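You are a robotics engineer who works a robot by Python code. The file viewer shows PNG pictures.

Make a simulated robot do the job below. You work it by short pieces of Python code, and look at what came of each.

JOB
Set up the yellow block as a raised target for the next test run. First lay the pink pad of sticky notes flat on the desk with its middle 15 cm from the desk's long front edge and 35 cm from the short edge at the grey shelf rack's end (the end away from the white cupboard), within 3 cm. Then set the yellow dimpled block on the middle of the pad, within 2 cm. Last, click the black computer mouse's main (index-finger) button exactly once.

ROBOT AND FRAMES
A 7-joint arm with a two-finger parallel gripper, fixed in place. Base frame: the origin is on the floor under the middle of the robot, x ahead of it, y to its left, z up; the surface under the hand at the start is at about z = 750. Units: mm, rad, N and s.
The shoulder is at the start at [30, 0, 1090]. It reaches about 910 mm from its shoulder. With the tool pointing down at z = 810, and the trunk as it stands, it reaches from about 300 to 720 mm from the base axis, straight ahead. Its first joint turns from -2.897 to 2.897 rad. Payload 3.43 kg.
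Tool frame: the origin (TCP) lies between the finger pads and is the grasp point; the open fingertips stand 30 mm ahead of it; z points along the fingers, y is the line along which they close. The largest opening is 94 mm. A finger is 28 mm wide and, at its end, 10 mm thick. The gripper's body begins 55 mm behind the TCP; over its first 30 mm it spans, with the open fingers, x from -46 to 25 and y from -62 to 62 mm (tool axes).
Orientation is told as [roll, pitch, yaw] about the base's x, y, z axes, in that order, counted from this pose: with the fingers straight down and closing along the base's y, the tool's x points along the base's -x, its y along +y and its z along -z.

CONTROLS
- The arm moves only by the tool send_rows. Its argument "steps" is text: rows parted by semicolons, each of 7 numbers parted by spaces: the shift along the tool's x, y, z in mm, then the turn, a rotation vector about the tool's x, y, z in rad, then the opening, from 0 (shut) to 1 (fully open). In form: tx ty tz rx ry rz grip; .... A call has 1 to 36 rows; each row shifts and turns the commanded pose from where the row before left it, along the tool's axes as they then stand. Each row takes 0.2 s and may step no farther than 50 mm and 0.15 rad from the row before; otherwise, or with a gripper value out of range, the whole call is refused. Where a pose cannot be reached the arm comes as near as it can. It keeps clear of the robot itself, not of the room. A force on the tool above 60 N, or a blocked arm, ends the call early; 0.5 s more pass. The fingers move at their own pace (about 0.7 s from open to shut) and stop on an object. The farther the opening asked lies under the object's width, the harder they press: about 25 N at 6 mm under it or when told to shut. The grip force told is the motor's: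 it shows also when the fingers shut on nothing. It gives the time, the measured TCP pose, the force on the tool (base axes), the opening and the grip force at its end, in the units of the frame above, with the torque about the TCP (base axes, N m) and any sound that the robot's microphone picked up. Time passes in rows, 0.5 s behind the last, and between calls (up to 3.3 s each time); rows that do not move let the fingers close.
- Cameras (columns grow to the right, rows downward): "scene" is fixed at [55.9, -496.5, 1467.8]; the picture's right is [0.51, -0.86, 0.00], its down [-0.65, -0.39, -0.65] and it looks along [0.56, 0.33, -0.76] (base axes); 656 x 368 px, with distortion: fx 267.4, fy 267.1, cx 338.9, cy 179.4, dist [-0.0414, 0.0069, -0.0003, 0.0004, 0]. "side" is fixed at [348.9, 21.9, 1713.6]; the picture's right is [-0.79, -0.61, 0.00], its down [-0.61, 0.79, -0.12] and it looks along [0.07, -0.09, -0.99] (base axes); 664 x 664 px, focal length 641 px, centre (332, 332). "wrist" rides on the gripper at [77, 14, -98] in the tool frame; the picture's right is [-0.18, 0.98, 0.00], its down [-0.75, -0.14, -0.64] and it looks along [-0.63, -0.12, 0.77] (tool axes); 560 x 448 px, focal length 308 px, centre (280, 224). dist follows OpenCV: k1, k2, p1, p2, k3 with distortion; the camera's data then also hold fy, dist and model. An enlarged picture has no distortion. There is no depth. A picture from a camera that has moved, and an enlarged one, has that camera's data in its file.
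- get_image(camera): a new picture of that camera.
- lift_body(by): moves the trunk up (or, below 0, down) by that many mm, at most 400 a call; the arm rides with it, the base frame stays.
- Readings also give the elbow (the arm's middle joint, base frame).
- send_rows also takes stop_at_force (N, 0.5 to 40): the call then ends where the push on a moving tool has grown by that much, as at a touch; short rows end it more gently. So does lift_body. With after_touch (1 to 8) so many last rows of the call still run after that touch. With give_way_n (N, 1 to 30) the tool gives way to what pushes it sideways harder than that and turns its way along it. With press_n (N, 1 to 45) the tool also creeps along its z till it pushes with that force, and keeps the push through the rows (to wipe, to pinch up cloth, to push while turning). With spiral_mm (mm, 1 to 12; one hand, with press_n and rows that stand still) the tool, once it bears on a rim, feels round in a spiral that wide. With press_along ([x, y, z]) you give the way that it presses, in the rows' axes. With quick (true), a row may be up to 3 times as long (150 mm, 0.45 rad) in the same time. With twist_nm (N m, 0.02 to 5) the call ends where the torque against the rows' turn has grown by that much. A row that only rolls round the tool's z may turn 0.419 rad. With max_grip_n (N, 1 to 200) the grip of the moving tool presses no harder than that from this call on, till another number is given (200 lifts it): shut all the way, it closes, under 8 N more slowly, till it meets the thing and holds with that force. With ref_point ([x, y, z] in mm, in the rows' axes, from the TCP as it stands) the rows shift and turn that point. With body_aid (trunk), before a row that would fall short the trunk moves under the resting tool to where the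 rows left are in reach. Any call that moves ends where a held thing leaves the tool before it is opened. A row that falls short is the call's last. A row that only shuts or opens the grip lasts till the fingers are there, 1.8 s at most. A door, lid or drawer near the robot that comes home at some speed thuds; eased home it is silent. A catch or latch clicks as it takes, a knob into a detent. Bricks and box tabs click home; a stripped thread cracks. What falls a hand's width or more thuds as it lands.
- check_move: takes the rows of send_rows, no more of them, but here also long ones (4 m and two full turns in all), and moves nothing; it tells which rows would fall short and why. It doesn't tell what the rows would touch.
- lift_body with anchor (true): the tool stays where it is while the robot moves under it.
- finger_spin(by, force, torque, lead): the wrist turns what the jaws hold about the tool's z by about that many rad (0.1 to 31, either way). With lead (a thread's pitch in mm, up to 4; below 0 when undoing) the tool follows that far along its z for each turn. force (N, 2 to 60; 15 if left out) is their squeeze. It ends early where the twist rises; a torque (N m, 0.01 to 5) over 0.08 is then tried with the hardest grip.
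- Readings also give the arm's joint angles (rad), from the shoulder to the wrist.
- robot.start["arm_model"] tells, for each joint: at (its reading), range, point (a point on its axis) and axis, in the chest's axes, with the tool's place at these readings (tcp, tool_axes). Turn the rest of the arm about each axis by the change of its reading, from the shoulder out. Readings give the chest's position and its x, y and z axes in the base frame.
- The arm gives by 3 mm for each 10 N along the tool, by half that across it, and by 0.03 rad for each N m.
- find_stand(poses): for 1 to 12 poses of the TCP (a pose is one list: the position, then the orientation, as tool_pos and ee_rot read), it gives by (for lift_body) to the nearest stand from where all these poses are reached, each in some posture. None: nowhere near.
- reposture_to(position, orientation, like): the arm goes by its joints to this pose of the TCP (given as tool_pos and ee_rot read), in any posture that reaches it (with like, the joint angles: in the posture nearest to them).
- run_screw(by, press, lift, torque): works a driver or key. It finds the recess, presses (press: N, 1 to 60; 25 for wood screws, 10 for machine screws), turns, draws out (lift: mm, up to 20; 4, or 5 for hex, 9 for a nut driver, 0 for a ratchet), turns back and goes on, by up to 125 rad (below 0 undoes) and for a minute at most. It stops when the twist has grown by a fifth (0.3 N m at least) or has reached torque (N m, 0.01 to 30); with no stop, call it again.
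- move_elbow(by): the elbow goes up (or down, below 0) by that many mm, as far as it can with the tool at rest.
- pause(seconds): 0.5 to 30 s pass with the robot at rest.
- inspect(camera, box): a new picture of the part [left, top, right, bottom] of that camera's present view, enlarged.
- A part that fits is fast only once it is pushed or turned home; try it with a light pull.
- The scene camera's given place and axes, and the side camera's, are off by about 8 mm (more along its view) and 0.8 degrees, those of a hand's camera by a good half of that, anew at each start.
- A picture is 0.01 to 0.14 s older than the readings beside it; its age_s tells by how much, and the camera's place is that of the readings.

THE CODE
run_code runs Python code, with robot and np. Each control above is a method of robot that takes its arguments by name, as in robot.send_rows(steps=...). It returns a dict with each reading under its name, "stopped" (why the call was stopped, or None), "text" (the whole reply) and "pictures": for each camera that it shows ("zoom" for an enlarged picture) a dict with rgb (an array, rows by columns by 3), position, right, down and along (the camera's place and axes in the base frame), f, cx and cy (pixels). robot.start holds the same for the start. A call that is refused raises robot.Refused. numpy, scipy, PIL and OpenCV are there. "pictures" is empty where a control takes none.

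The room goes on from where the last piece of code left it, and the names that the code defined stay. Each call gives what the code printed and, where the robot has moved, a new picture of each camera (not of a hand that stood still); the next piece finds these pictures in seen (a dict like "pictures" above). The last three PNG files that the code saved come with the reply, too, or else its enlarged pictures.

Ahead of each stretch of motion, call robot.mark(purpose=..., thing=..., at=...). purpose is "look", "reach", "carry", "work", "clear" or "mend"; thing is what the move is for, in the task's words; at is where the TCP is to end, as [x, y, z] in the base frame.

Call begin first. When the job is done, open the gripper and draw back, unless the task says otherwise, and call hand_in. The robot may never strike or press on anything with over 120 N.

Request:
begin()

```text
The code runs in /workdir/runs/start0.
t: 0.0
tool_pos: [363.5, 155.5, 1065.2]
ee_rot: [-0.002, 0.0, 0.002]
wrist_force: [0.2, 0.0, -0.1]
ft_torque: [0.03, 0.0, 0.01]
grip_width: 93.6
finger_force: 0.0
joint angles: [-0.536, 0.113, -0.106, 2.117, 0.014, 0.909, 0.421]
elbow: [100.6, 36.8, 1447.2]
trunk travel left (down, up): [-99.0, 491.0]
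chest position: [0.4, -0.9, 1089.3]
chest axes: [[1.0, 0.0, -0.0002], [0.0, 1.0, -0.0001], [0.0002, 0.0001, 1.0]]
at 0 s; pictures: scene, wrist, side
```

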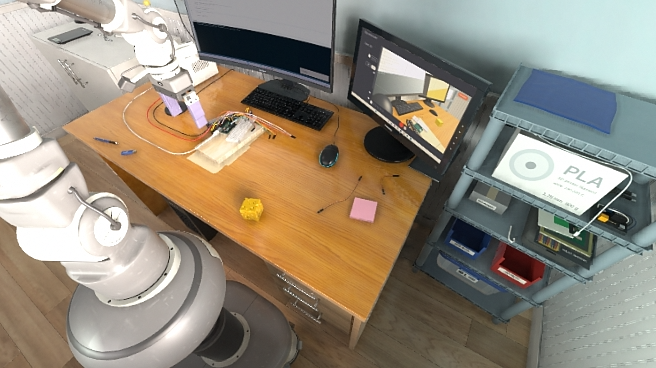

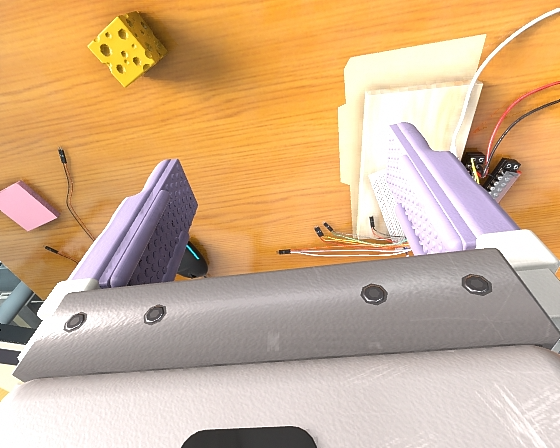

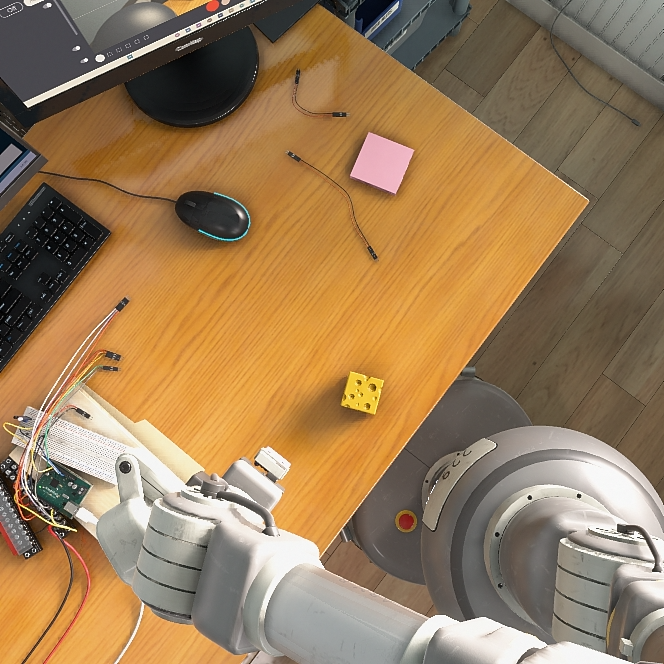

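```python
print(robot.start.keys())
for k,v in robot.start['pictures'].items():
    print(k,{a:(b if a!='rgb' else b.shape) for a,b in v.items()})
print(robot.start['arm_model'])
from PIL import Image
def zoom(cam,box,name):
    r=robot.inspect(camera=cam,box=box)
    p=r['pictures']['zoom']
    Image.fromarray(p['rgb']).save(name)
    print(name,{a:(b if a!='rgb' else b.shape) for a,b in p.items()})
    return p
zp=zoom('side',[330,110,440,220],'a.png')
zb=zoom('side',[310,340,420,450],'b.png')
zm=zoom('side',[160,160,270,270],'c.png')
```

```text
dict_keys(['stopped', 'text', 't', 'tool_pos', 'ee_rot', 'wrist_force', 'ft_torque', 'grip_width', 'finger_force', 'joint angles', 'elbow', 'trunk travel left (down, up)', 'chest position', 'chest axes', 'pictures', 'arm_model'])
scene {'position': array([  55.9, -496.5, 1467.8]), 'right': array([ 0.5096, -0.8604,  0.    ]), 'down': array([-0.6529, -0.3867, -0.6513]), 'along': array([ 0.5604,  0.3319, -0.7588]), 'f': 267.4, 'cx': 338.9, 'cy': 179.4, 'fy': 267.1, 'dist': array([-0.0414,  0.0069, -0.0003,  0.0004,  0.    ]), 'model': 'radial', 'age_s': 0.072, 'rgb': (368, 656, 3)}
wrist {'position': array([ 285.9,  168.6, 1162.5]), 'right': array([ 0.1844,  0.9829, -0.0017]), 'down': array([ 0.7534, -0.1402,  0.6424]), 'along': array([ 0.6312, -0.1197, -0.7663]), 'f': 308.2, 'cx': 280.0, 'cy': 224.0, 'age_s': 0.019, 'rgb': (448, 560, 3)}
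side {'position': array([ 348.9,   21.9, 1713.6]), 'right': array([-0.7908, -0.6121,  0.    ]), 'down': array([-0.6078,  0.7853, -0.1175]), 'along': array([ 0.0719, -0.0929, -0.9931]), 'f': 641.4, 'cx': 332.0, 'cy': 332.0, 'age_s': 0.061, 'rgb': (664, 664, 3)}
{'at': [-0.53512, 0.11432, -0.10612, 2.11796, 0.01449, 0.90949, 0.4208], 'range': [[-2.86234, 2.86234], [-1.46608, 2.05949], [-2.56563, 2.56563], [0.03491, 2.56563], [-2.86234, 2.86234], [-2.00713, 2.00713], [-3.00197, 3.00197]], 'point': [[29.9, -0.1, -165.4], [29.8, -0.1, 0.2], [40.5, 6.3, 108.7], [99.4, 36.6, 357.6], [197.7, 81.1, 321.3], [362.4, 154.8, 181.1], [362.5, 154.7, 111.1]], 'axis': [[0.0002, 0.0001, -1.0], [-0.5099, 0.8602, 0.0], [0.0979, 0.0581, 0.9935], [-0.4166, 0.909, -0.0121], [0.7209, 0.3222, -0.6135], [-0.4085, 0.9127, -0.0006], [0.0009, -0.0003, -1.0]], 'slides': [False, False, False, False, False, False, False], 'tcp': [362.6, 154.7, -23.9], 'tool_axes': [[-1.0, 0.0, -0.0009], [0.0, 1.0, -0.0003], [0.0009, -0.0003, -1.0]]}
a.png {'position': array([ 348.9,   21.9, 1713.6]), 'right': array([-0.7908, -0.6121,  0.    ]), 'down': array([-0.6078,  0.7853, -0.1175]), 'along': array([ 0.0719, -0.0929, -0.9931]), 'f': 3871.8, 'cx': 12.1, 'cy': 1340.1, 'age_s': 0.061, 'rgb': (664, 664, 3)}
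b.png {'position': array([ 348.9,   21.9, 1713.6]), 'right': array([-0.7908, -0.6121,  0.    ]), 'down': array([-0.6078,  0.7853, -0.1175]), 'along': array([ 0.0719, -0.0929, -0.9931]), 'f': 3871.8, 'cx': 132.8, 'cy': -48.3, 'age_s': 0.061, 'rgb': (664, 664, 3)}
c.png {'position': array([ 348.9,   21.9, 1713.6]), 'right': array([-0.7908, -0.6121,  0.    ]), 'down': array([-0.6078,  0.7853, -0.1175]), 'along': array([ 0.0719, -0.0929, -0.9931]), 'f': 3871.8, 'cx': 1038.3, 'cy': 1038.3, 'age_s': 0.061, 'rgb': (664, 664, 3)}
at 0 s; pictures: a.png, b.png, c.png
```

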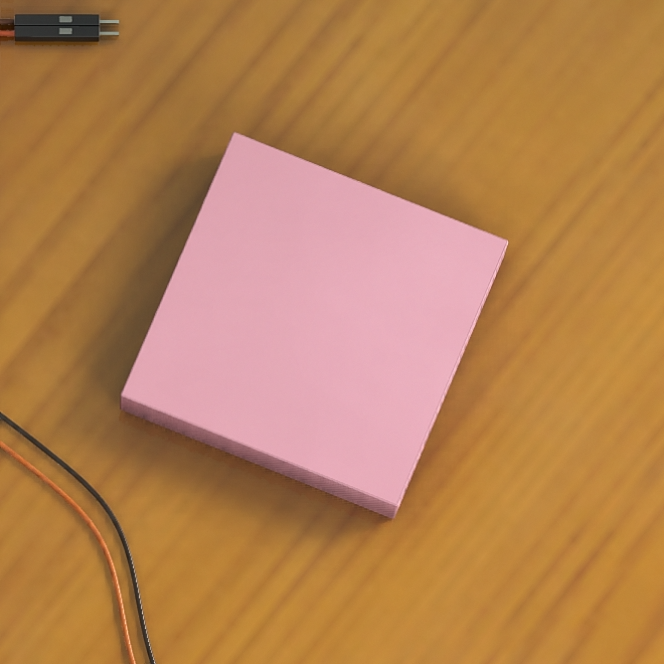

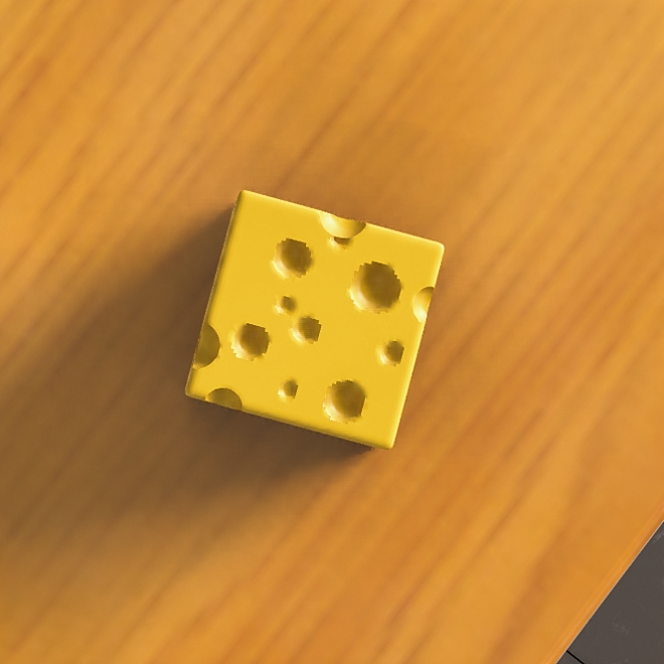

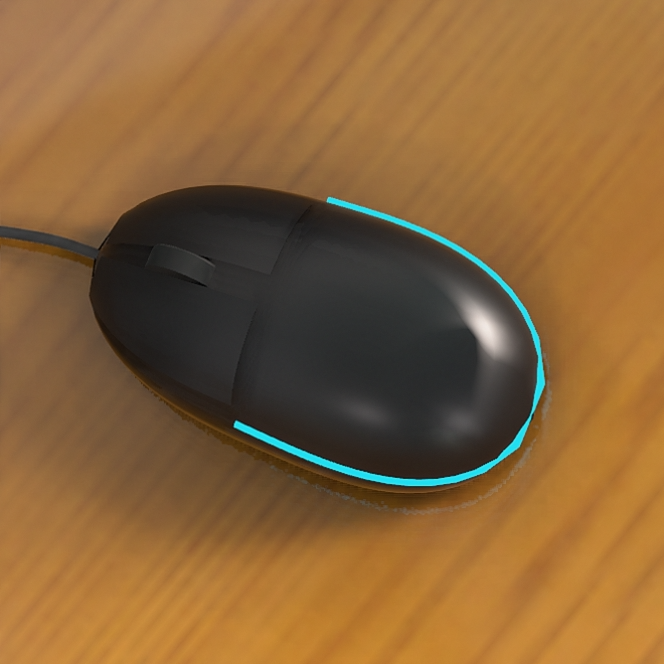

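```python
sp=zoom('scene',[325,180,405,240],'a.png')
sb=zoom('scene',[215,180,295,240],'b.png')
sm=zoom('scene',[290,125,370,185],'c.png')
```

```text
a.png {'position': array([  55.9, -496.5, 1467.8]), 'right': array([ 0.5096, -0.8604,  0.    ]), 'down': array([-0.6529, -0.3867, -0.6513]), 'along': array([ 0.5604,  0.3319, -0.7588]), 'f': 1653.7, 'cx': 165.9, 'cy': -4.0, 'age_s': 0.072, 'rgb': (373, 656, 3)}
b.png {'position': array([  55.9, -496.5, 1467.8]), 'right': array([ 0.5096, -0.8604,  0.    ]), 'down': array([-0.6529, -0.3867, -0.6513]), 'along': array([ 0.5604,  0.3319, -0.7588]), 'f': 1641.6, 'cx': 847.6, 'cy': -4.0, 'age_s': 0.072, 'rgb': (373, 656, 3)}
c.png {'position': array([  55.9, -496.5, 1467.8]), 'right': array([ 0.5096, -0.8604,  0.    ]), 'down': array([-0.6529, -0.3867, -0.6513]), 'along': array([ 0.5604,  0.3319, -0.7588]), 'f': 1656.2, 'cx': 383.5, 'cy': 338.2, 'age_s': 0.072, 'rgb': (373, 656, 3)}
at 0 s; pictures: a.png, b.png, c.png
```

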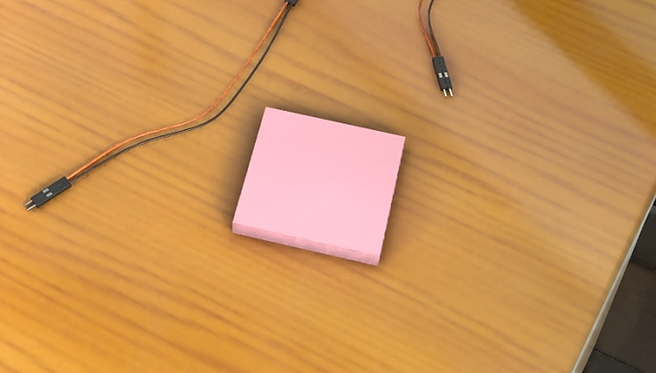

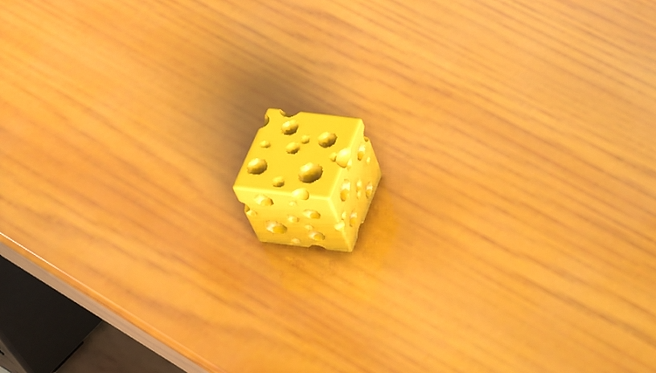

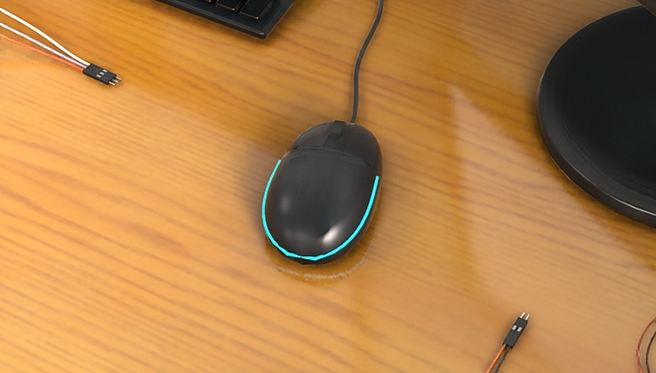

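```python
import cv2
np.set_printoptions(precision=2,suppress=True)
def ray(p,uv):
    u,v=uv
    if 'dist' in p:
        K=np.array([[p['f'],0,p['cx']],[0,p.get('fy',p['f']),p['cy']],[0,0,1]])
        x,y=cv2.undistortPoints(np.array([[[u,v]]],float),K,np.array(p['dist'],float))[0,0]
    else:
        x=(u-p['cx'])/p['f'];y=(v-p['cy'])/p['f']
    d=np.array(p['right'])*x+np.array(p['down'])*y+np.array(p['along'])
    return np.array(p['position'],float),d/np.linalg.norm(d)
def onz(p,uv,z):
    o,d=ray(p,uv);return o+d*(z-o[2])/d[2]
def tri(*obs):
    A=np.zeros((3,3));b=np.zeros(3);rs=[ray(p,uv) for p,uv in obs]
    for o,d in rs:
        M=np.eye(3)-np.outer(d,d);A+=M;b+=M@o
    x=np.linalg.solve(A,b)
    return x,np.array([np.linalg.norm(np.cross(x-o,d)) for o,d in rs])
def proj(p,X):
    d=np.array(X)-p['position'];z=d@p['along']
    return np.array([p['cx']+p['f']*(d@p['right'])/z,p['cy']+p['f']*(d@p['down'])/z])
print('pad')
for a,b in [((234,132),(405,137)),((508,241),(380,255)),((397,506),(232,223)),((121,396),(266,107))]:
    print(tri((zp,a),(sp,b)),onz(zp,a,762),onz(sp,b,762))
print('block')
for a,b in [((241,190),(362,119)),((444,243),(338,201)),((392,449),(233,188)),((185,396),(268,108))]:
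    print(tri((zb,a),(sb,b)),onz(zb,a,800),onz(sb,b,800))
S=robot.start['pictures']
print('corner',tri((S['side'],(589,200)),(S['scene'],(366,320))))
for uv in [(589,200),(320,6),(325,553),(460,373)]: print(onz(S['side'],uv,750))
for uv in [(366,320),(432,181),(63,127),(215,231)]: print(onz(S['scene'],uv,750))
zc=zoom('side',[510,150,620,260],'a.png')
sc=zoom('scene',[320,275,400,335],'b.png')
wz=zoom('wrist',[0,0,240,280],'c.png')
```

```text
pad
(array([ 561.28, -346.87,  761.33]), array([3.6, 3.6])) [ 564.03 -349.23  762.  ] [ 557.22 -345.23  762.  ]
(array([ 488.48, -366.86,  761.98]), array([2.97, 2.97])) [ 490.84 -368.98  762.  ] [ 485.64 -365.36  762.  ]
(array([ 468.67, -294.12,  760.17]), array([3.21, 3.21])) [ 471.05 -295.63  762.  ] [ 464.59 -293.11  762.  ]
(array([ 541.87, -274.12,  760.03]), array([3.25, 3.25])) [ 544.13 -275.69  762.  ] [ 537.35 -273.23  762.  ]
block
(array([358.26, -33.54, 795.49]), array([2.32, 2.32])) [360.22 -34.43 800.  ] [354.19 -35.56 800.  ]
(array([314.08, -54.15, 792.58]), array([0.52, 0.52])) [314.81 -53.8  800.  ] [310.79 -58.76 800.  ]
(array([293.51,  -7.31, 795.65]), array([1.78, 1.78])) [295.34  -8.01 800.  ] [290.43  -9.59 800.  ]
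(array([339.23,  12.88, 794.89]), array([2.18, 2.18])) [341.18  11.88 800.  ] [335.19  10.06 800.  ]
corner (array([ 228.64, -472.96,  752.2 ]), array([1.64, 1.64]))
[ 229.68 -475.13  750.  ]
[ 757.33 -474.25  750.  ]
[228.74 193.78 750.  ]
[ 228.75 -136.86  750.  ]
[ 227.75 -472.01  750.  ]
[ 747.29 -469.56  750.  ]
[ 222.68 1036.19  750.  ]
[213.16  37.72 750.  ]
a.png {'position': array([ 348.9,   21.9, 1713.6]), 'right': array([-0.79, -0.61,  0.  ]), 'down': array([-0.61,  0.79, -0.12]), 'along': array([ 0.07, -0.09, -0.99]), 'f': 3871.8, 'cx': -1074.5, 'cy': 1098.6, 'age_s': 0.061, 'rgb': (664, 664, 3)}
b.png {'position': array([  55.9, -496.5, 1467.8]), 'right': array([ 0.51, -0.86,  0.  ]), 'down': array([-0.65, -0.39, -0.65]), 'along': array([ 0.56,  0.33, -0.76]), 'f': 1606.3, 'cx': 199.4, 'cy': -578.4, 'age_s': 0.072, 'rgb': (373, 656, 3)}
c.png {'position': array([ 285.9,  168.6, 1162.5]), 'right': array([ 0.18,  0.98, -0.  ]), 'down': array([ 0.75, -0.14,  0.64]), 'along': array([ 0.63, -0.12, -0.77]), 'f': 493.1, 'cx': 448.0, 'cy': 358.4, 'age_s': 0.019, 'rgb': (448, 560, 3)}
at 0 s; pictures: a.png, b.png, c.png
```

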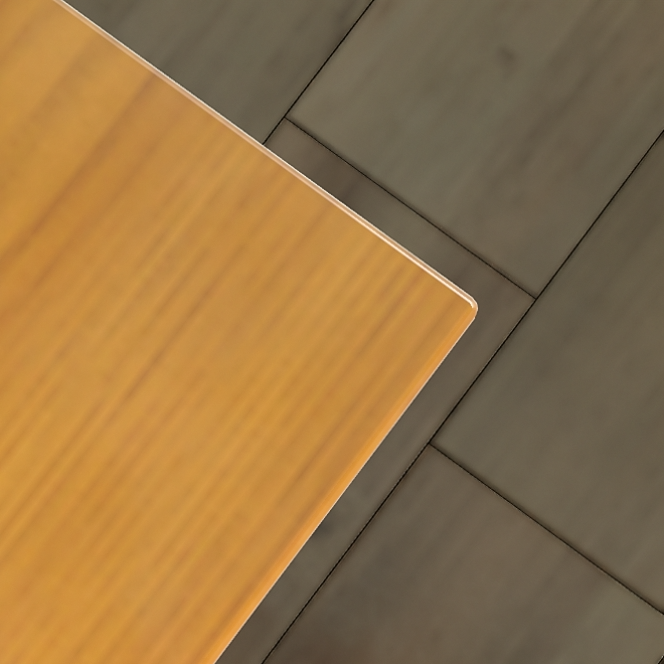

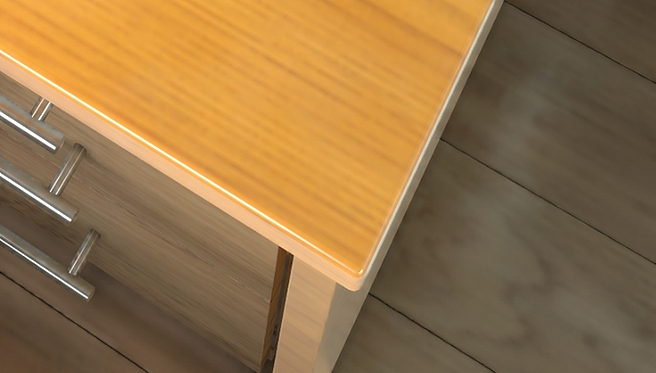

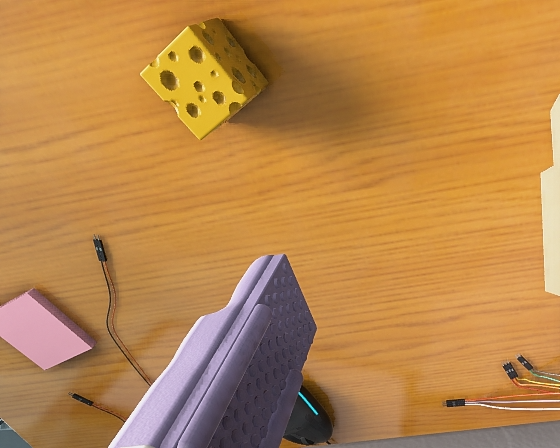

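```python
print('corner',tri((zc,(482,307)),(sc,(361,279))),onz(zc,(482,307),750),onz(sc,(361,279),750))
# pad thickness
t=onz(zp,(397,506),762)
for h in (8,10,12,14): print(h,proj(zp,t-[0,0,h]), proj(sp,onz(sp,(380,255),762)-[0,0,h]))
t=onz(sb,(338,201),800)
for h in (40,45,50,55): print(h,proj(sb,t-[0,0,h]))
for uv in [(140,74),(190,24),(247,101),(200,140)]: print(onz(wz,uv,800))
for uv in [(92,346),(45,370),(29,291)]: print(onz(wz,uv,762))
print('wire',onz(S['side'],(377,260),750),onz(wz,(96,235),750),onz(sp,(26,207),750))
from scipy.spatial.transform import Rotation as Rot, Slerp
R0=np.diag([-1.,1,-1])
def Rof(rpy): return Rot.from_euler('xyz',rpy).as_matrix()@R0
def rpyof(R): return Rot.from_matrix(R@R0.T).as_euler('xyz')
g1=zoom('scene',[140,55,230,135],'a.png')
g2=zoom('wrist',[60,130,260,300],'b.png')
g3=zoom('wrist',[340,100,540,270],'c.png')
```

```text
corner (array([ 227.1 , -472.15,  753.35]), array([1.47, 1.47])) [ 227.85 -474.8   750.  ] [ 226.63 -471.24  750.  ]
8 [393.96 516.57] [378.45 263.49]
10 [393.2  519.13] [378.06 265.61]
12 [392.44 521.69] [377.67 267.71]
14 [391.68 524.23] [377.28 269.81]
40 [356.76 245.25]
45 [359.01 250.56]
50 [361.23 255.82]
55 [363.44 261.03]
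[311.91 -39.75 800.  ]
[293.08   5.95 800.  ]
[339.49  21.36 800.  ]
[356.6  -21.96 800.  ]
[ 531.53 -254.75  762.  ]
[ 552.02 -326.18  762.  ]
[ 460.41 -270.92  762.  ]
wire [ 432.14 -198.37  750.  ] [ 424.47 -181.71  750.  ] [ 425.91 -193.53  750.  ]
a.png {'position': array([  55.9, -496.5, 1467.8]), 'right': array([ 0.51, -0.86,  0.  ]), 'down': array([-0.65, -0.39, -0.65]), 'along': array([ 0.56,  0.33, -0.76]), 'f': 1195.4, 'cx': 1031.6, 'cy': 573.3, 'age_s': 0.072, 'rgb': (373, 656, 3)}
b.png {'position': array([ 285.9,  168.6, 1162.5]), 'right': array([ 0.18,  0.98, -0.  ]), 'down': array([ 0.75, -0.14,  0.64]), 'along': array([ 0.63, -0.12, -0.77]), 'f': 812.2, 'cx': 596.2, 'cy': 247.7, 'age_s': 0.019, 'rgb': (448, 560, 3)}
c.png {'position': array([ 285.9,  168.6, 1162.5]), 'right': array([ 0.18,  0.98, -0.  ]), 'down': array([ 0.75, -0.14,  0.64]), 'along': array([ 0.63, -0.12, -0.77]), 'f': 812.2, 'cx': -141.6, 'cy': 326.8, 'age_s': 0.019, 'rgb': (448, 560, 3)}
at 0 s; pictures: a.png, b.png, c.png
```

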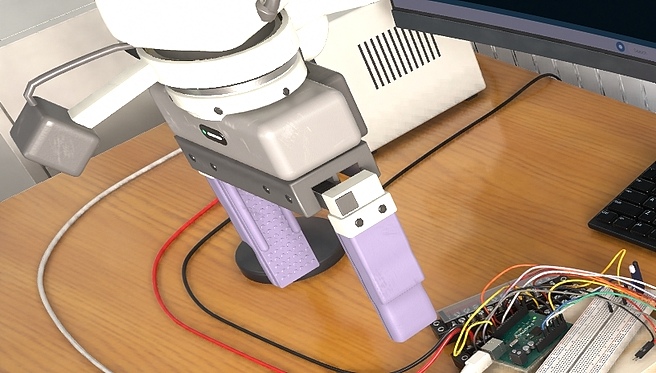

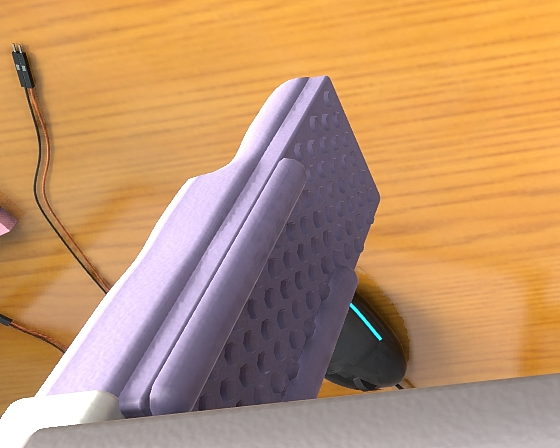

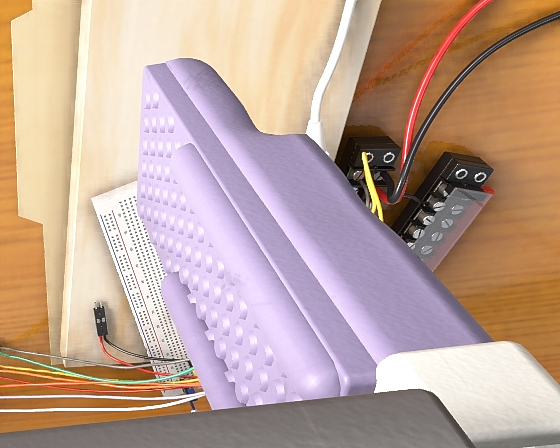

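```python
state={'p':np.array(robot.start['tool_pos'],float),'R':Rof(robot.start['ee_rot']),'g':1.0}
def fmt(rows): return '; '.join(' '.join('%.4f'%x for x in r) for r in rows)
def rows_from(poses,p=None,R=None):
    p=state['p'].copy() if p is None else p; R=state['R'].copy() if R is None else R
    rows=[]
    for q,Q,g in poses:
        rows.append([*(R.T@(q-p)),*Rot.from_matrix(R.T@Q).as_rotvec(),g]);p,R=q,Q
    return rows
def path(pts,R1=None,g1=None,vmax=42,n=None,gwin=(0,1),rwin=(0,1),blend=40):
    P=[state['p']]+[np.array(x,float) for x in pts]
    dense=[P[0]]
    for i in range(1,len(P)-1):
        a,b,c=P[i-1],P[i],P[i+1]
        ra=min(blend,np.linalg.norm(b-a)*(0.7 if i==1 else .5));rc=min(blend,np.linalg.norm(c-b)*(0.7 if i==len(P)-2 else .5))
        s=b+(a-b)/np.linalg.norm(a-b)*ra;e=b+(c-b)/np.linalg.norm(c-b)*rc
        for t in np.linspace(0,1,20): dense.append((1-t)**2*s+2*t*(1-t)*b+t*t*e)
    dense.append(P[-1]);dense=np.array(dense)
    L=np.r_[0,np.cumsum(np.linalg.norm(np.diff(dense,axis=0),axis=1))]
    R1=state['R'] if R1 is None else R1; g1=state['g'] if g1 is None else g1
    ang=Rot.from_matrix(state['R'].T@R1).magnitude()
    if n is None: n=int(max(3,np.ceil(1.5*L[-1]/vmax),np.ceil(1.5*ang/0.12/(rwin[1]-rwin[0]))))
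    sl=Slerp([0,1],Rot.from_matrix([state['R'],R1]));out=[]
    for i in range(1,n+1):
        t=i/n;s=3*t*t-2*t**3
        q=np.array([np.interp(s*L[-1],L,dense[:,k]) for k in range(3)])
        w=lambda win: float(np.clip((s-win[0])/(win[1]-win[0]),0,1))
        out.append((q,sl(w(rwin)).as_matrix(),state['g']+(g1-state['g'])*w(gwin)))
    return out
def go(poses,**kw):
    r=robot.send_rows(steps=fmt(rows_from(poses)),**kw)
    print(r['text'])
    if r['stopped']:
        state['p']=np.array(r['tool_pos'],float);state['R']=Rof(r['ee_rot'])
    else:
        state['p'],state['R']=poses[-1][0].copy(),poses[-1][1].copy()
    state['g']=poses[-1][2]
    return r
def chk(poses): print(robot.check_move(steps=fmt(rows_from(poses)))['text'])
print(robot.find_stand(poses=[[514,-320,781,0,0,.264],[378,-124,781,0,0,.264],[326,-20,795,0,0,.41],[680,-80,810,0,0,0]])['text'])
ps=path([[513,-318,860]],Rof([0,0,np.radians(15.2)]))
print(len(ps));chk(ps)
for y in (-46.8,46.8):
    for x in (14,-14):
        X=state['p']+state['R']@[x,y,30];print(x,y,proj(g2 if y<0 else g3,X))
print('monitor',tri((S['side'],(28,128)),(S['scene'],(347,99))))
```

```text
by: 0.0
20
every row is in reach
14 -46.8 [332.68 105.74]
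-14 -46.8 [387.4  226.55]
14 46.8 [131.58  91.65]
-14 46.8 [127.7  232.26]
monitor (array([931.01, -23.13, 836.61]), array([5.29, 5.29]))
at 0 s; pictures: scene, wrist, side
```

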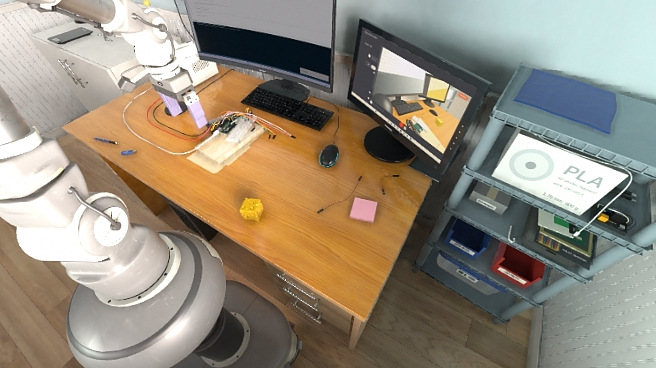

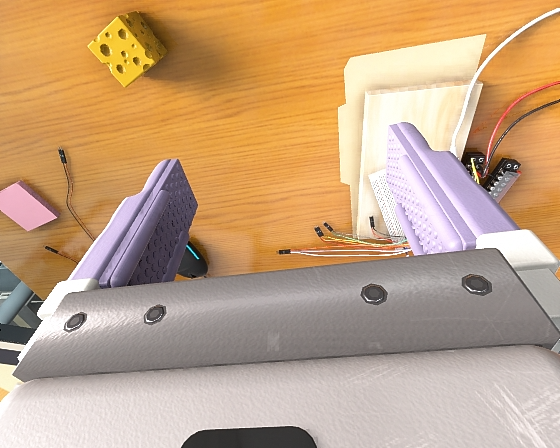

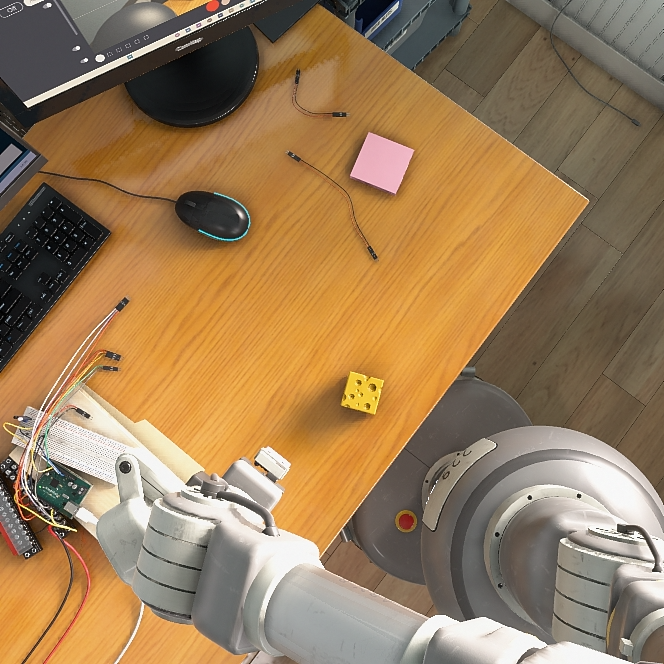

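```python
W0=seen['wrist'];pose0=(state['p'].copy(),state['R'].copy())
robot.mark(purpose='reach',thing='pink pad of sticky notes',at=[513,-318,782])
ps=path([[513,-318,845]],Rof([0,0,np.radians(15.2)]))
r1=go(ps)
```

```text
t: 4.5
tool_pos: [511.1, -318.5, 843.7]
ee_rot: [0.002, 0.004, 0.258]
wrist_force: [0.6, -0.3, 0.3]
ft_torque: [0.03, 0.03, 0.05]
grip_width: 93.6
finger_force: 0.1
joint angles: [0.504, 0.965, -0.126, 1.422, 0.148, 0.766, -0.942]
elbow: [309.8, -158.8, 1264.8]
joints allow a turn about the tool's z of: [4.538, -2.793]
trunk travel left (down, up): [-99.0, 491.0]
chest position: [0.6, -1.2, 1089.3]
chest axes: [[1.0, 0.0, -0.0003], [0.0, 1.0, 0.0002], [0.0003, -0.0002, 1.0]]
at 4 s; pictures: scene, wrist, side
```

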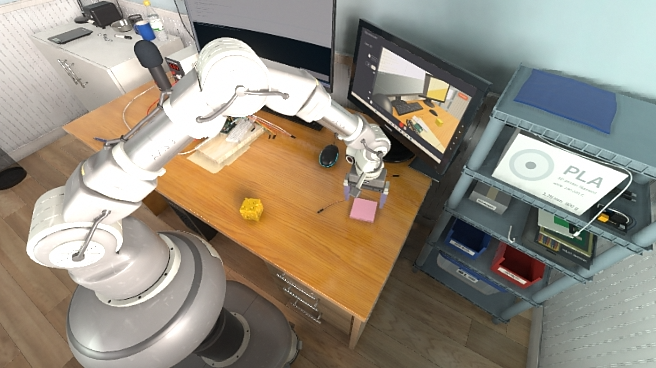

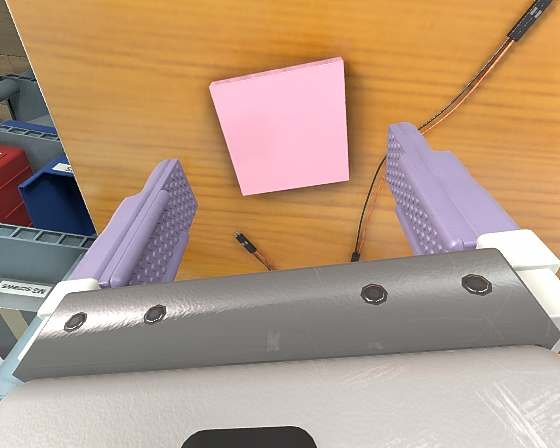

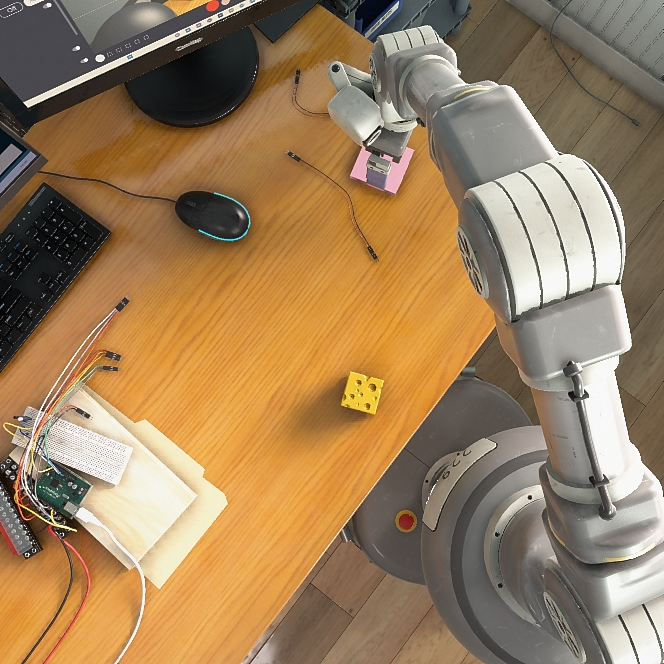

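```python
W1=seen['wrist']
w1=zoom('wrist',[180,40,380,200],'a.png')
s1=zoom('scene',[320,165,420,230],'b.png')
for uv in [(209,87),(344,61),(349,180),(243,195)]: print(onz(W1,uv,760))
print(robot.get_image(camera='wrist')['text'])
```

```text
a.png {'position': array([ 434.2, -326.4,  941.7]), 'right': array([-0.07,  1.  ,  0.  ]), 'down': array([0.77, 0.06, 0.64]), 'along': array([ 0.64,  0.05, -0.77]), 'f': 863.0, 'cx': 280.0, 'cy': 515.2, 'age_s': 0.046, 'rgb': (448, 560, 3)}
b.png {'position': array([  55.9, -496.5, 1467.8]), 'right': array([ 0.51, -0.86,  0.  ]), 'down': array([-0.65, -0.39, -0.65]), 'along': array([ 0.56,  0.33, -0.76]), 'f': 1523.4, 'cx': 149.8, 'cy': 82.5, 'age_s': 0.099, 'rgb': (373, 656, 3)}
[ 488.83 -361.93  760.  ]
[ 470.32 -289.21  760.  ]
[ 543.03 -270.55  760.  ]
[ 560.76 -343.2   760.  ]
taken
at 4 s; pictures: a.png, b.png
```

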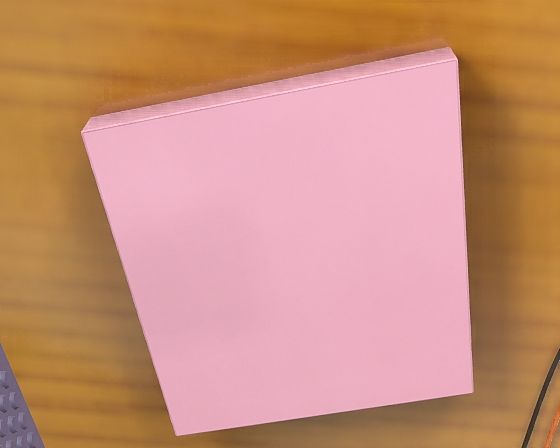

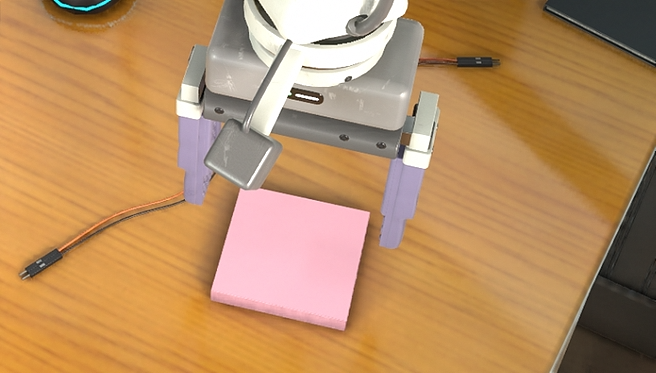

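```python
from scipy.optimize import least_squares
pose1=(np.array(r1['tool_pos']),Rof(r1['ee_rot']))
obs=[]  # (cam name, picture, uv, point name or fixed xyz, sigma mrad)
def add(cam,p,d,s=2):
    for k,uv in d.items(): obs.append((cam,p,np.array(uv,float),k,s))
add('side',zp,dict(A=(234,132),B=(508,241),C=(397,506),D=(121,396),Cb=(393,519)),.6)
add('scene',sp,dict(A=(405,137),B=(380,255),C=(232,223),D=(266,107),Bb=(378,265),Cb=(233,233),w=(26,208),w2=(449,97)),1.2)
add('wrist',w1,dict(B=(81,131),C=(458,57),D=(473,393),A=(175,436),Bb=(91,117),Cb=(450,47)),2.5)
add('wrist',W1,dict(w2=(235,233)),4)
add('wrist',wz,dict(D=(92,346),A=(45,370),C=(29,291),w=(96,235),b1=(200,140),b2=(140,74),b3=(190,24),b4=(247,101)),4)
add('side',zp,dict(w2=(119,27)),.8)
add('side',S['side'],dict(w=(377.5,261)),1.5)
add('side',zb,dict(b1=(241,189),b2=(445,243),b3=(392,450),b4=(184,396)),.8)
add('scene',sb,dict(b1=(363,119),b2=(338,201),b3=(233,188),b4=(268,108)),1.8)
add('side',zc,dict(k=(482,307)),1);add('scene',sc,dict(k=(361,279)),2.5)
fixed={}
for nm,ps_ in (('0',pose0),('1',pose1)):
    for n2,v in dict(a=[14,-46.8,30],b=[-14,-46.8,30],c=[14,46.8,30],d=[-14,46.8,30]).items(): fixed['f'+n2+nm]=ps_[0]+ps_[1]@v
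add('wrist',g2,dict(fa0=(328,75),fb0=(381,203)),7);add('wrist',g3,dict(fc0=(144,65),fd0=(139,216)),7)
add('scene',s1,dict(fc1=(203,205),fa1=(381,246)),2)
add('scene',g1,dict(fc0=(282,289),fd0=(318,264)),2.5)
cams=['side','scene','wrist']
def corr(p,c):
    M=np.array([p['right'],p['down'],p['along']],float).T
    q=dict(p);q['position']=np.array(p['position'])+M@c[:3]
    M2=M@Rot.from_rotvec(c[3:]/1000).as_matrix()
    q['right'],q['down'],q['along']=M2.T
    return q
def bundle(verbose=True):
    names=sorted({o[3] for o in obs if o[3] not in fixed})
    X0=[tri(*[(o[1],o[2]) for o in obs if o[3]==n])[0] for n in names]
    pri=np.array([[6,6,9,9,9,9],[6,6,9,9,9,9],[3,3,5,5,5,5]],float)
    def res(x):
        C=x[:18].reshape(3,6);P=dict(zip(names,x[18:].reshape(-1,3)));P.update(fixed)
        r=[(C/pri).ravel()]
        for cam,p,uv,k,s in obs:
            r.append((proj(corr(p,C[cams.index(cam)]),P[k])-uv)/p['f']*1000/s)
        return np.concatenate(r)
    sol=least_squares(res,np.r_[np.zeros(18),np.ravel(X0)],loss='soft_l1')
    C=sol.x[:18].reshape(3,6);P=dict(zip(names,sol.x[18:].reshape(-1,3)))
    sd=np.sqrt(np.diag(np.linalg.inv(sol.jac.T@sol.jac)))[18:].reshape(-1,3)
    if verbose:
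        print(C)
        for i,n in enumerate(names): print(n,P[n],sd[i])
        rr=res(sol.x)[18:].reshape(-1,2)
        print('rms',np.sqrt((rr**2).mean()),[(o[0],o[3],r) for o,r in zip(obs,rr) if np.abs(r).max()>1.8])
    return dict(zip(cams,C)),P
CC,PP=bundle()
print(np.mean([PP[k] for k in 'ABCD'],0),[np.linalg.norm(PP[a]-PP[b]) for a,b in ('AB','BC','CD','DA')])
d=PP['A']-PP['B']+PP['D']-PP['C'];print(np.degrees(np.arctan2(d[1],d[0])))
```

```text
[[ -1.14   0.46   5.75  -1.3   -5.93  -0.01]
 [ -0.68  -0.93   0.21   6.18   4.     4.34]
 [  0.91   3.14   4.28  -1.82  -4.95 -17.23]]
A [ 568.77 -343.65  756.97] [1.35 0.73 2.3 ]
B [ 495.53 -363.29  756.85] [1.12 0.77 2.7 ]
Bb [ 495.37 -363.01  747.5 ] [1.25 0.82 3.12]
C [ 475.78 -290.09  755.82] [0.95 0.76 2.19]
Cb [ 475.99 -290.24  746.3 ] [0.96 0.76 2.21]
D [ 548.97 -270.35  756.86] [1.19 0.78 1.98]
b1 [364.8  -29.73 795.9 ] [1.2  1.31 2.32]
b2 [319.54 -49.51 793.77] [1.2  1.41 2.49]
b3 [299.88  -2.81 795.29] [1.2  1.42 2.41]
b4 [345.86  16.48 797.98] [1.27 1.43 2.87]
k [ 233.16 -468.92  743.38] [1.33 1.69 4.14]
w [ 434.46 -191.01  748.41] [1.34 1.24 2.47]
w2 [ 611.25 -350.74  749.85] [1.63 0.89 2.75]
rms 0.38775467967140326 []
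[ 522.26 -316.84  756.63] [np.float64(75.82334106717619), np.float64(75.82539046782935), np.float64(75.81114650264433), np.float64(75.93161616987133)]
15.050207195444585
at 4 s; pictures: none, as the robot has not moved
```

```python
def sync(r): state['p']=np.array(r['tool_pos'],float);state['R']=Rof(r['ee_rot'])
sync(r1)
ps=path([[520,-317,820],[520,-317,784]],Rof([0,0,np.radians(15.0)]),n=6,blend=15,rwin=(0,.6))
r2=go(ps)
w2=zoom('wrist',[130,90,430,330],'a.png')
s2=zoom('scene',[320,175,420,240],'b.png')
```

```text
t: 6.2
tool_pos: [520.6, -317.4, 784.7]
ee_rot: [0.005, -0.005, 0.268]
wrist_force: [-1.0, 0.0, 1.3]
ft_torque: [0.03, 0.0, -0.03]
grip_width: 93.6
finger_force: 0.1
joint angles: [0.496, 1.098, -0.131, 1.356, 0.19, 0.7, -0.97]
elbow: [327.2, -164.8, 1225.0]
joints allow a turn about the tool's z of: [4.538, -2.793]
trunk travel left (down, up): [-99.0, 491.0]
chest position: [0.5, -1.1, 1089.5]
chest axes: [[1.0, 0.0, -0.0002], [0.0, 1.0, 0.0001], [0.0002, -0.0001, 1.0]]
a.png {'position': array([ 441.9, -325.7,  881.1]), 'right': array([-0.08,  1.  ,  0.  ]), 'down': array([0.76, 0.06, 0.65]), 'along': array([ 0.64,  0.06, -0.76]), 'f': 575.3, 'cx': 280.0, 'cy': 250.1, 'age_s': 0.02, 'rgb': (448, 560, 3)}
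b.png {'position': array([  55.9, -496.5, 1467.8]), 'right': array([ 0.51, -0.86,  0.  ]), 'down': array([-0.65, -0.39, -0.65]), 'along': array([ 0.56,  0.33, -0.76]), 'f': 1523.4, 'cx': 149.5, 'cy': 25.2, 'age_s': 0.073, 'rgb': (373, 656, 3)}
at 6 s; pictures: scene, wrist, side, a.png, b.png
```

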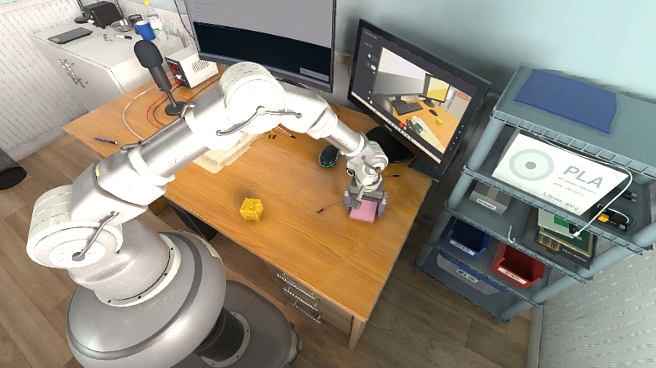

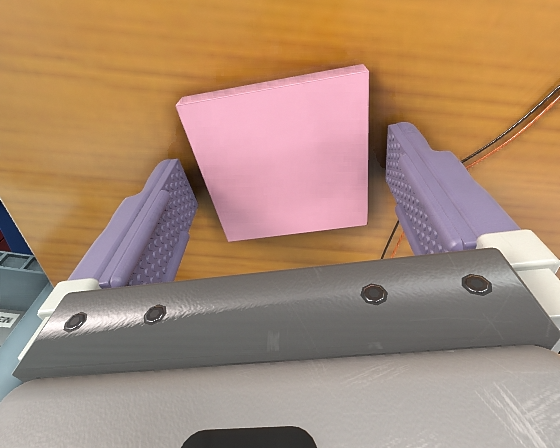

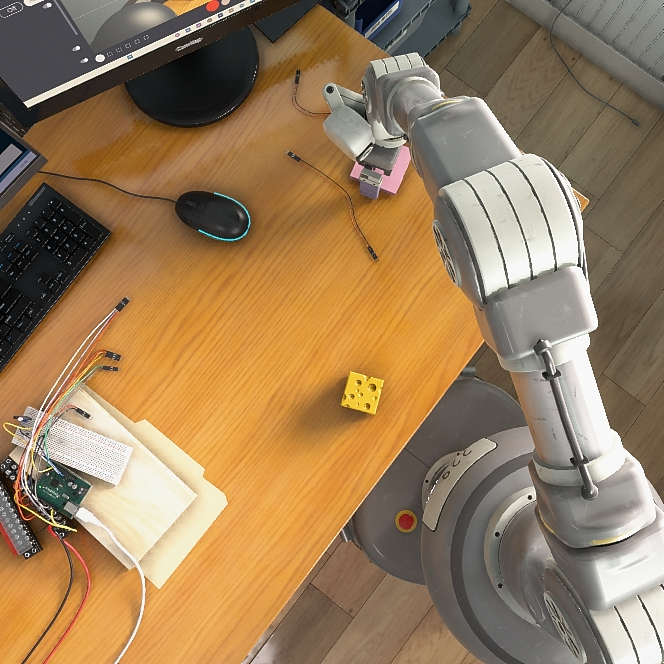

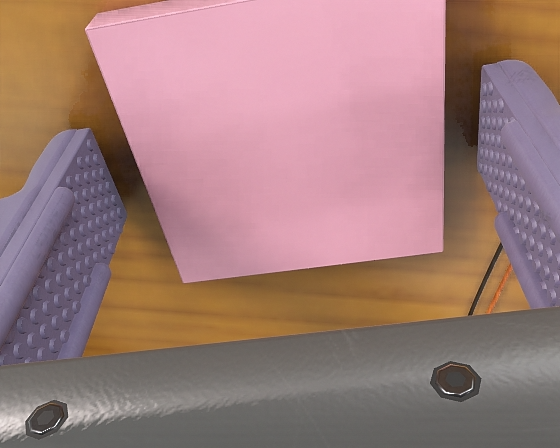

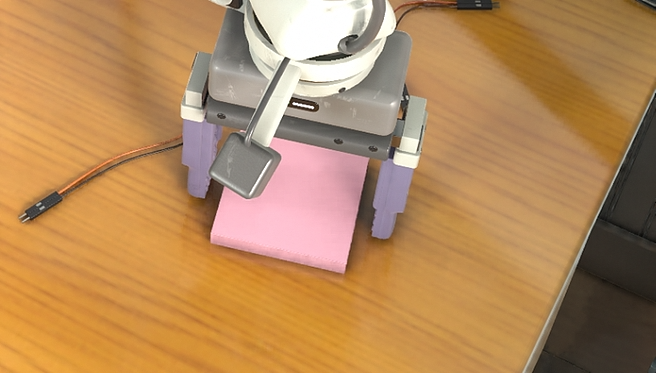

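```python
W2=seen['wrist'];pose2=(np.array(r2['tool_pos']),Rof(r2['ee_rot']))
for n2,v in dict(a=[14,-46.8,30],b=[-14,-46.8,30],c=[14,46.8,30],d=[-14,46.8,30]).items(): fixed['f'+n2+'2']=pose2[0]+pose2[1]@v
add('wrist',w2,dict(B=(85,29),D=(443,252),A=(183,283),Bb=(97,13)),3)
add('wrist',W2,dict(C=(369,70),Cb=(362.5,64)),4)
add('scene',s2,dict(fc2=(205,198),fa2=(372,236)),2)
CC,PP=bundle()
print(np.mean([PP[k] for k in 'ABCD'],0),[np.linalg.norm(PP[a]-PP[b]) for a,b in ('AB','BC','CD','DA')])
z2=zoom('side',[330,120,440,230],'a.png')
w2b=zoom('wrist',[340,100,440,200],'b.png')
for x in (14,-14):
  for y in (46.8,56.8): print(proj(corr(z2,CC['side']),pose2[0]+pose2[1]@[x,y,30]))
```

```text
[[ -0.85   0.73   5.58  -2.25  -4.98  -4.64]
 [  0.93  -3.82  -0.57   1.65   1.7    4.08]
 [  0.92   5.2    4.9   11.13  -3.35 -22.98]]
A [ 569.   -343.53  754.48] [1.25 0.64 1.9 ]
B [ 495.6  -363.76  754.85] [1.05 0.75 2.34]
Bb [ 495.11 -363.48  745.93] [1.18 0.78 2.65]
C [ 475.21 -289.99  754.48] [0.88 0.67 1.94]
Cb [ 475.39 -290.28  744.72] [0.9  0.66 1.95]
D [ 548.55 -269.94  754.89] [1.08 0.66 1.68]
b1 [363.08 -29.81 795.82] [1.15 1.18 2.25]
b2 [317.84 -49.74 794.26] [1.15 1.3  2.42]
b3 [298.01  -3.19 795.87] [1.16 1.28 2.35]
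b4 [343.94  16.31 797.96] [1.22 1.3  2.7 ]
k [ 232.98 -470.07  742.56] [1.33 1.71 3.99]
w [ 433.37 -190.98  747.4 ] [1.26 1.14 2.22]
w2 [ 611.44 -350.48  747.63] [1.56 0.88 2.7 ]
rms 0.5102862365572637 []
[ 522.09 -316.8   754.68] [np.float64(76.13703992288374), np.float64(76.53934508047274), np.float64(76.03770839488237), np.float64(76.37734445587509)]
a.png {'position': array([ 348.9,   21.9, 1713.6]), 'right': array([-0.79, -0.61,  0.  ]), 'down': array([-0.61,  0.79, -0.12]), 'along': array([ 0.07, -0.09, -0.99]), 'f': 3871.8, 'cx': 12.1, 'cy': 1279.7, 'age_s': 0.062, 'rgb': (664, 664, 3)}
b.png {'position': array([ 441.9, -325.7,  881.1]), 'right': array([-0.08,  1.  ,  0.  ]), 'down': array([0.76, 0.06, 0.65]), 'along': array([ 0.64,  0.06, -0.76]), 'f': 1380.7, 'cx': -212.8, 'cy': 555.5, 'age_s': 0.02, 'rgb': (448, 560, 3)}
[301.61 443.71]
[286.74 478.87]
[199.71 402.58]
[184.75 437.65]
at 6 s; pictures: a.png, b.png
```

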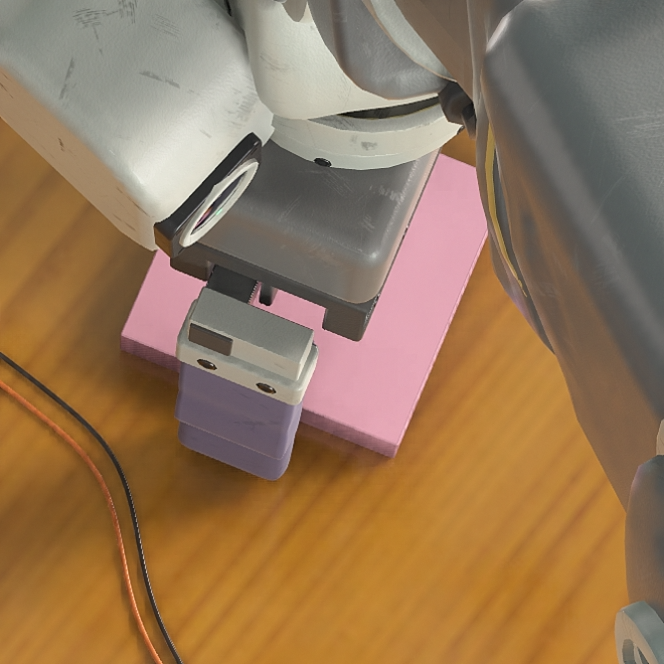

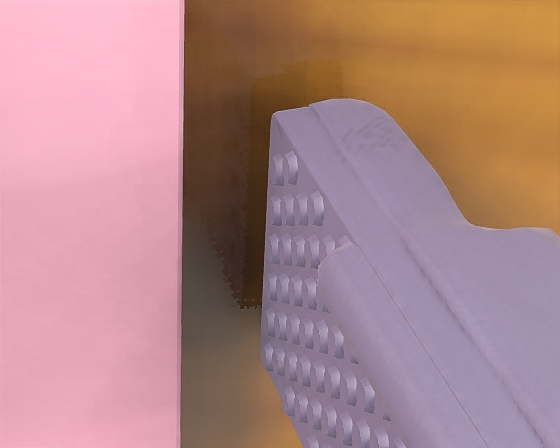

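```python
p=state['p'].copy();R=state['R']
ps=[(p+[0,0,-1.8],R,.96),(p+[0,0,-3.3],R,.91)]+[(p+[0,0,-3.3],R,g) for g in (.85,.74,.74)]
r3=go(ps)
w3=zoom('wrist',[130,40,430,280],'a.png')
s3=zoom('scene',[320,175,420,240],'b.png')
```

```text
t: 8.0
tool_pos: [521.2, -317.1, 781.8]
ee_rot: [0.005, -0.005, 0.268]
wrist_force: [0.6, 0.7, 1.0]
mean force: [-0.27, 0.2, 0.92]
ft_torque: [-0.03, 0.02, 0.01]
grip_width: 75.0
finger_force: 24.9
joint angles: [0.496, 1.105, -0.131, 1.353, 0.19, 0.696, -0.969]
elbow: [328.5, -166.4, 1218.3]
joints allow a turn about the tool's z of: [4.538, -2.793]
trunk travel left (down, up): [-99.0, 491.0]
chest position: [0.4, -1.1, 1089.5]
chest axes: [[1.0, 0.0, -0.0002], [0.0, 1.0, 0.0001], [0.0002, -0.0001, 1.0]]
a.png {'position': array([ 443.3, -323.4,  878. ]), 'right': array([-0.08,  1.  ,  0.  ]), 'down': array([0.76, 0.06, 0.64]), 'along': array([ 0.64,  0.06, -0.76]), 'f': 575.3, 'cx': 280.0, 'cy': 343.5, 'age_s': 0.017, 'rgb': (448, 560, 3)}
b.png {'position': array([  55.9, -496.5, 1467.8]), 'right': array([ 0.51, -0.86,  0.  ]), 'down': array([-0.65, -0.39, -0.65]), 'along': array([ 0.56,  0.33, -0.76]), 'f': 1523.4, 'cx': 149.5, 'cy': 25.2, 'age_s': 0.07, 'rgb': (373, 656, 3)}
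at 8 s; pictures: scene, wrist, side, a.png, b.png
```

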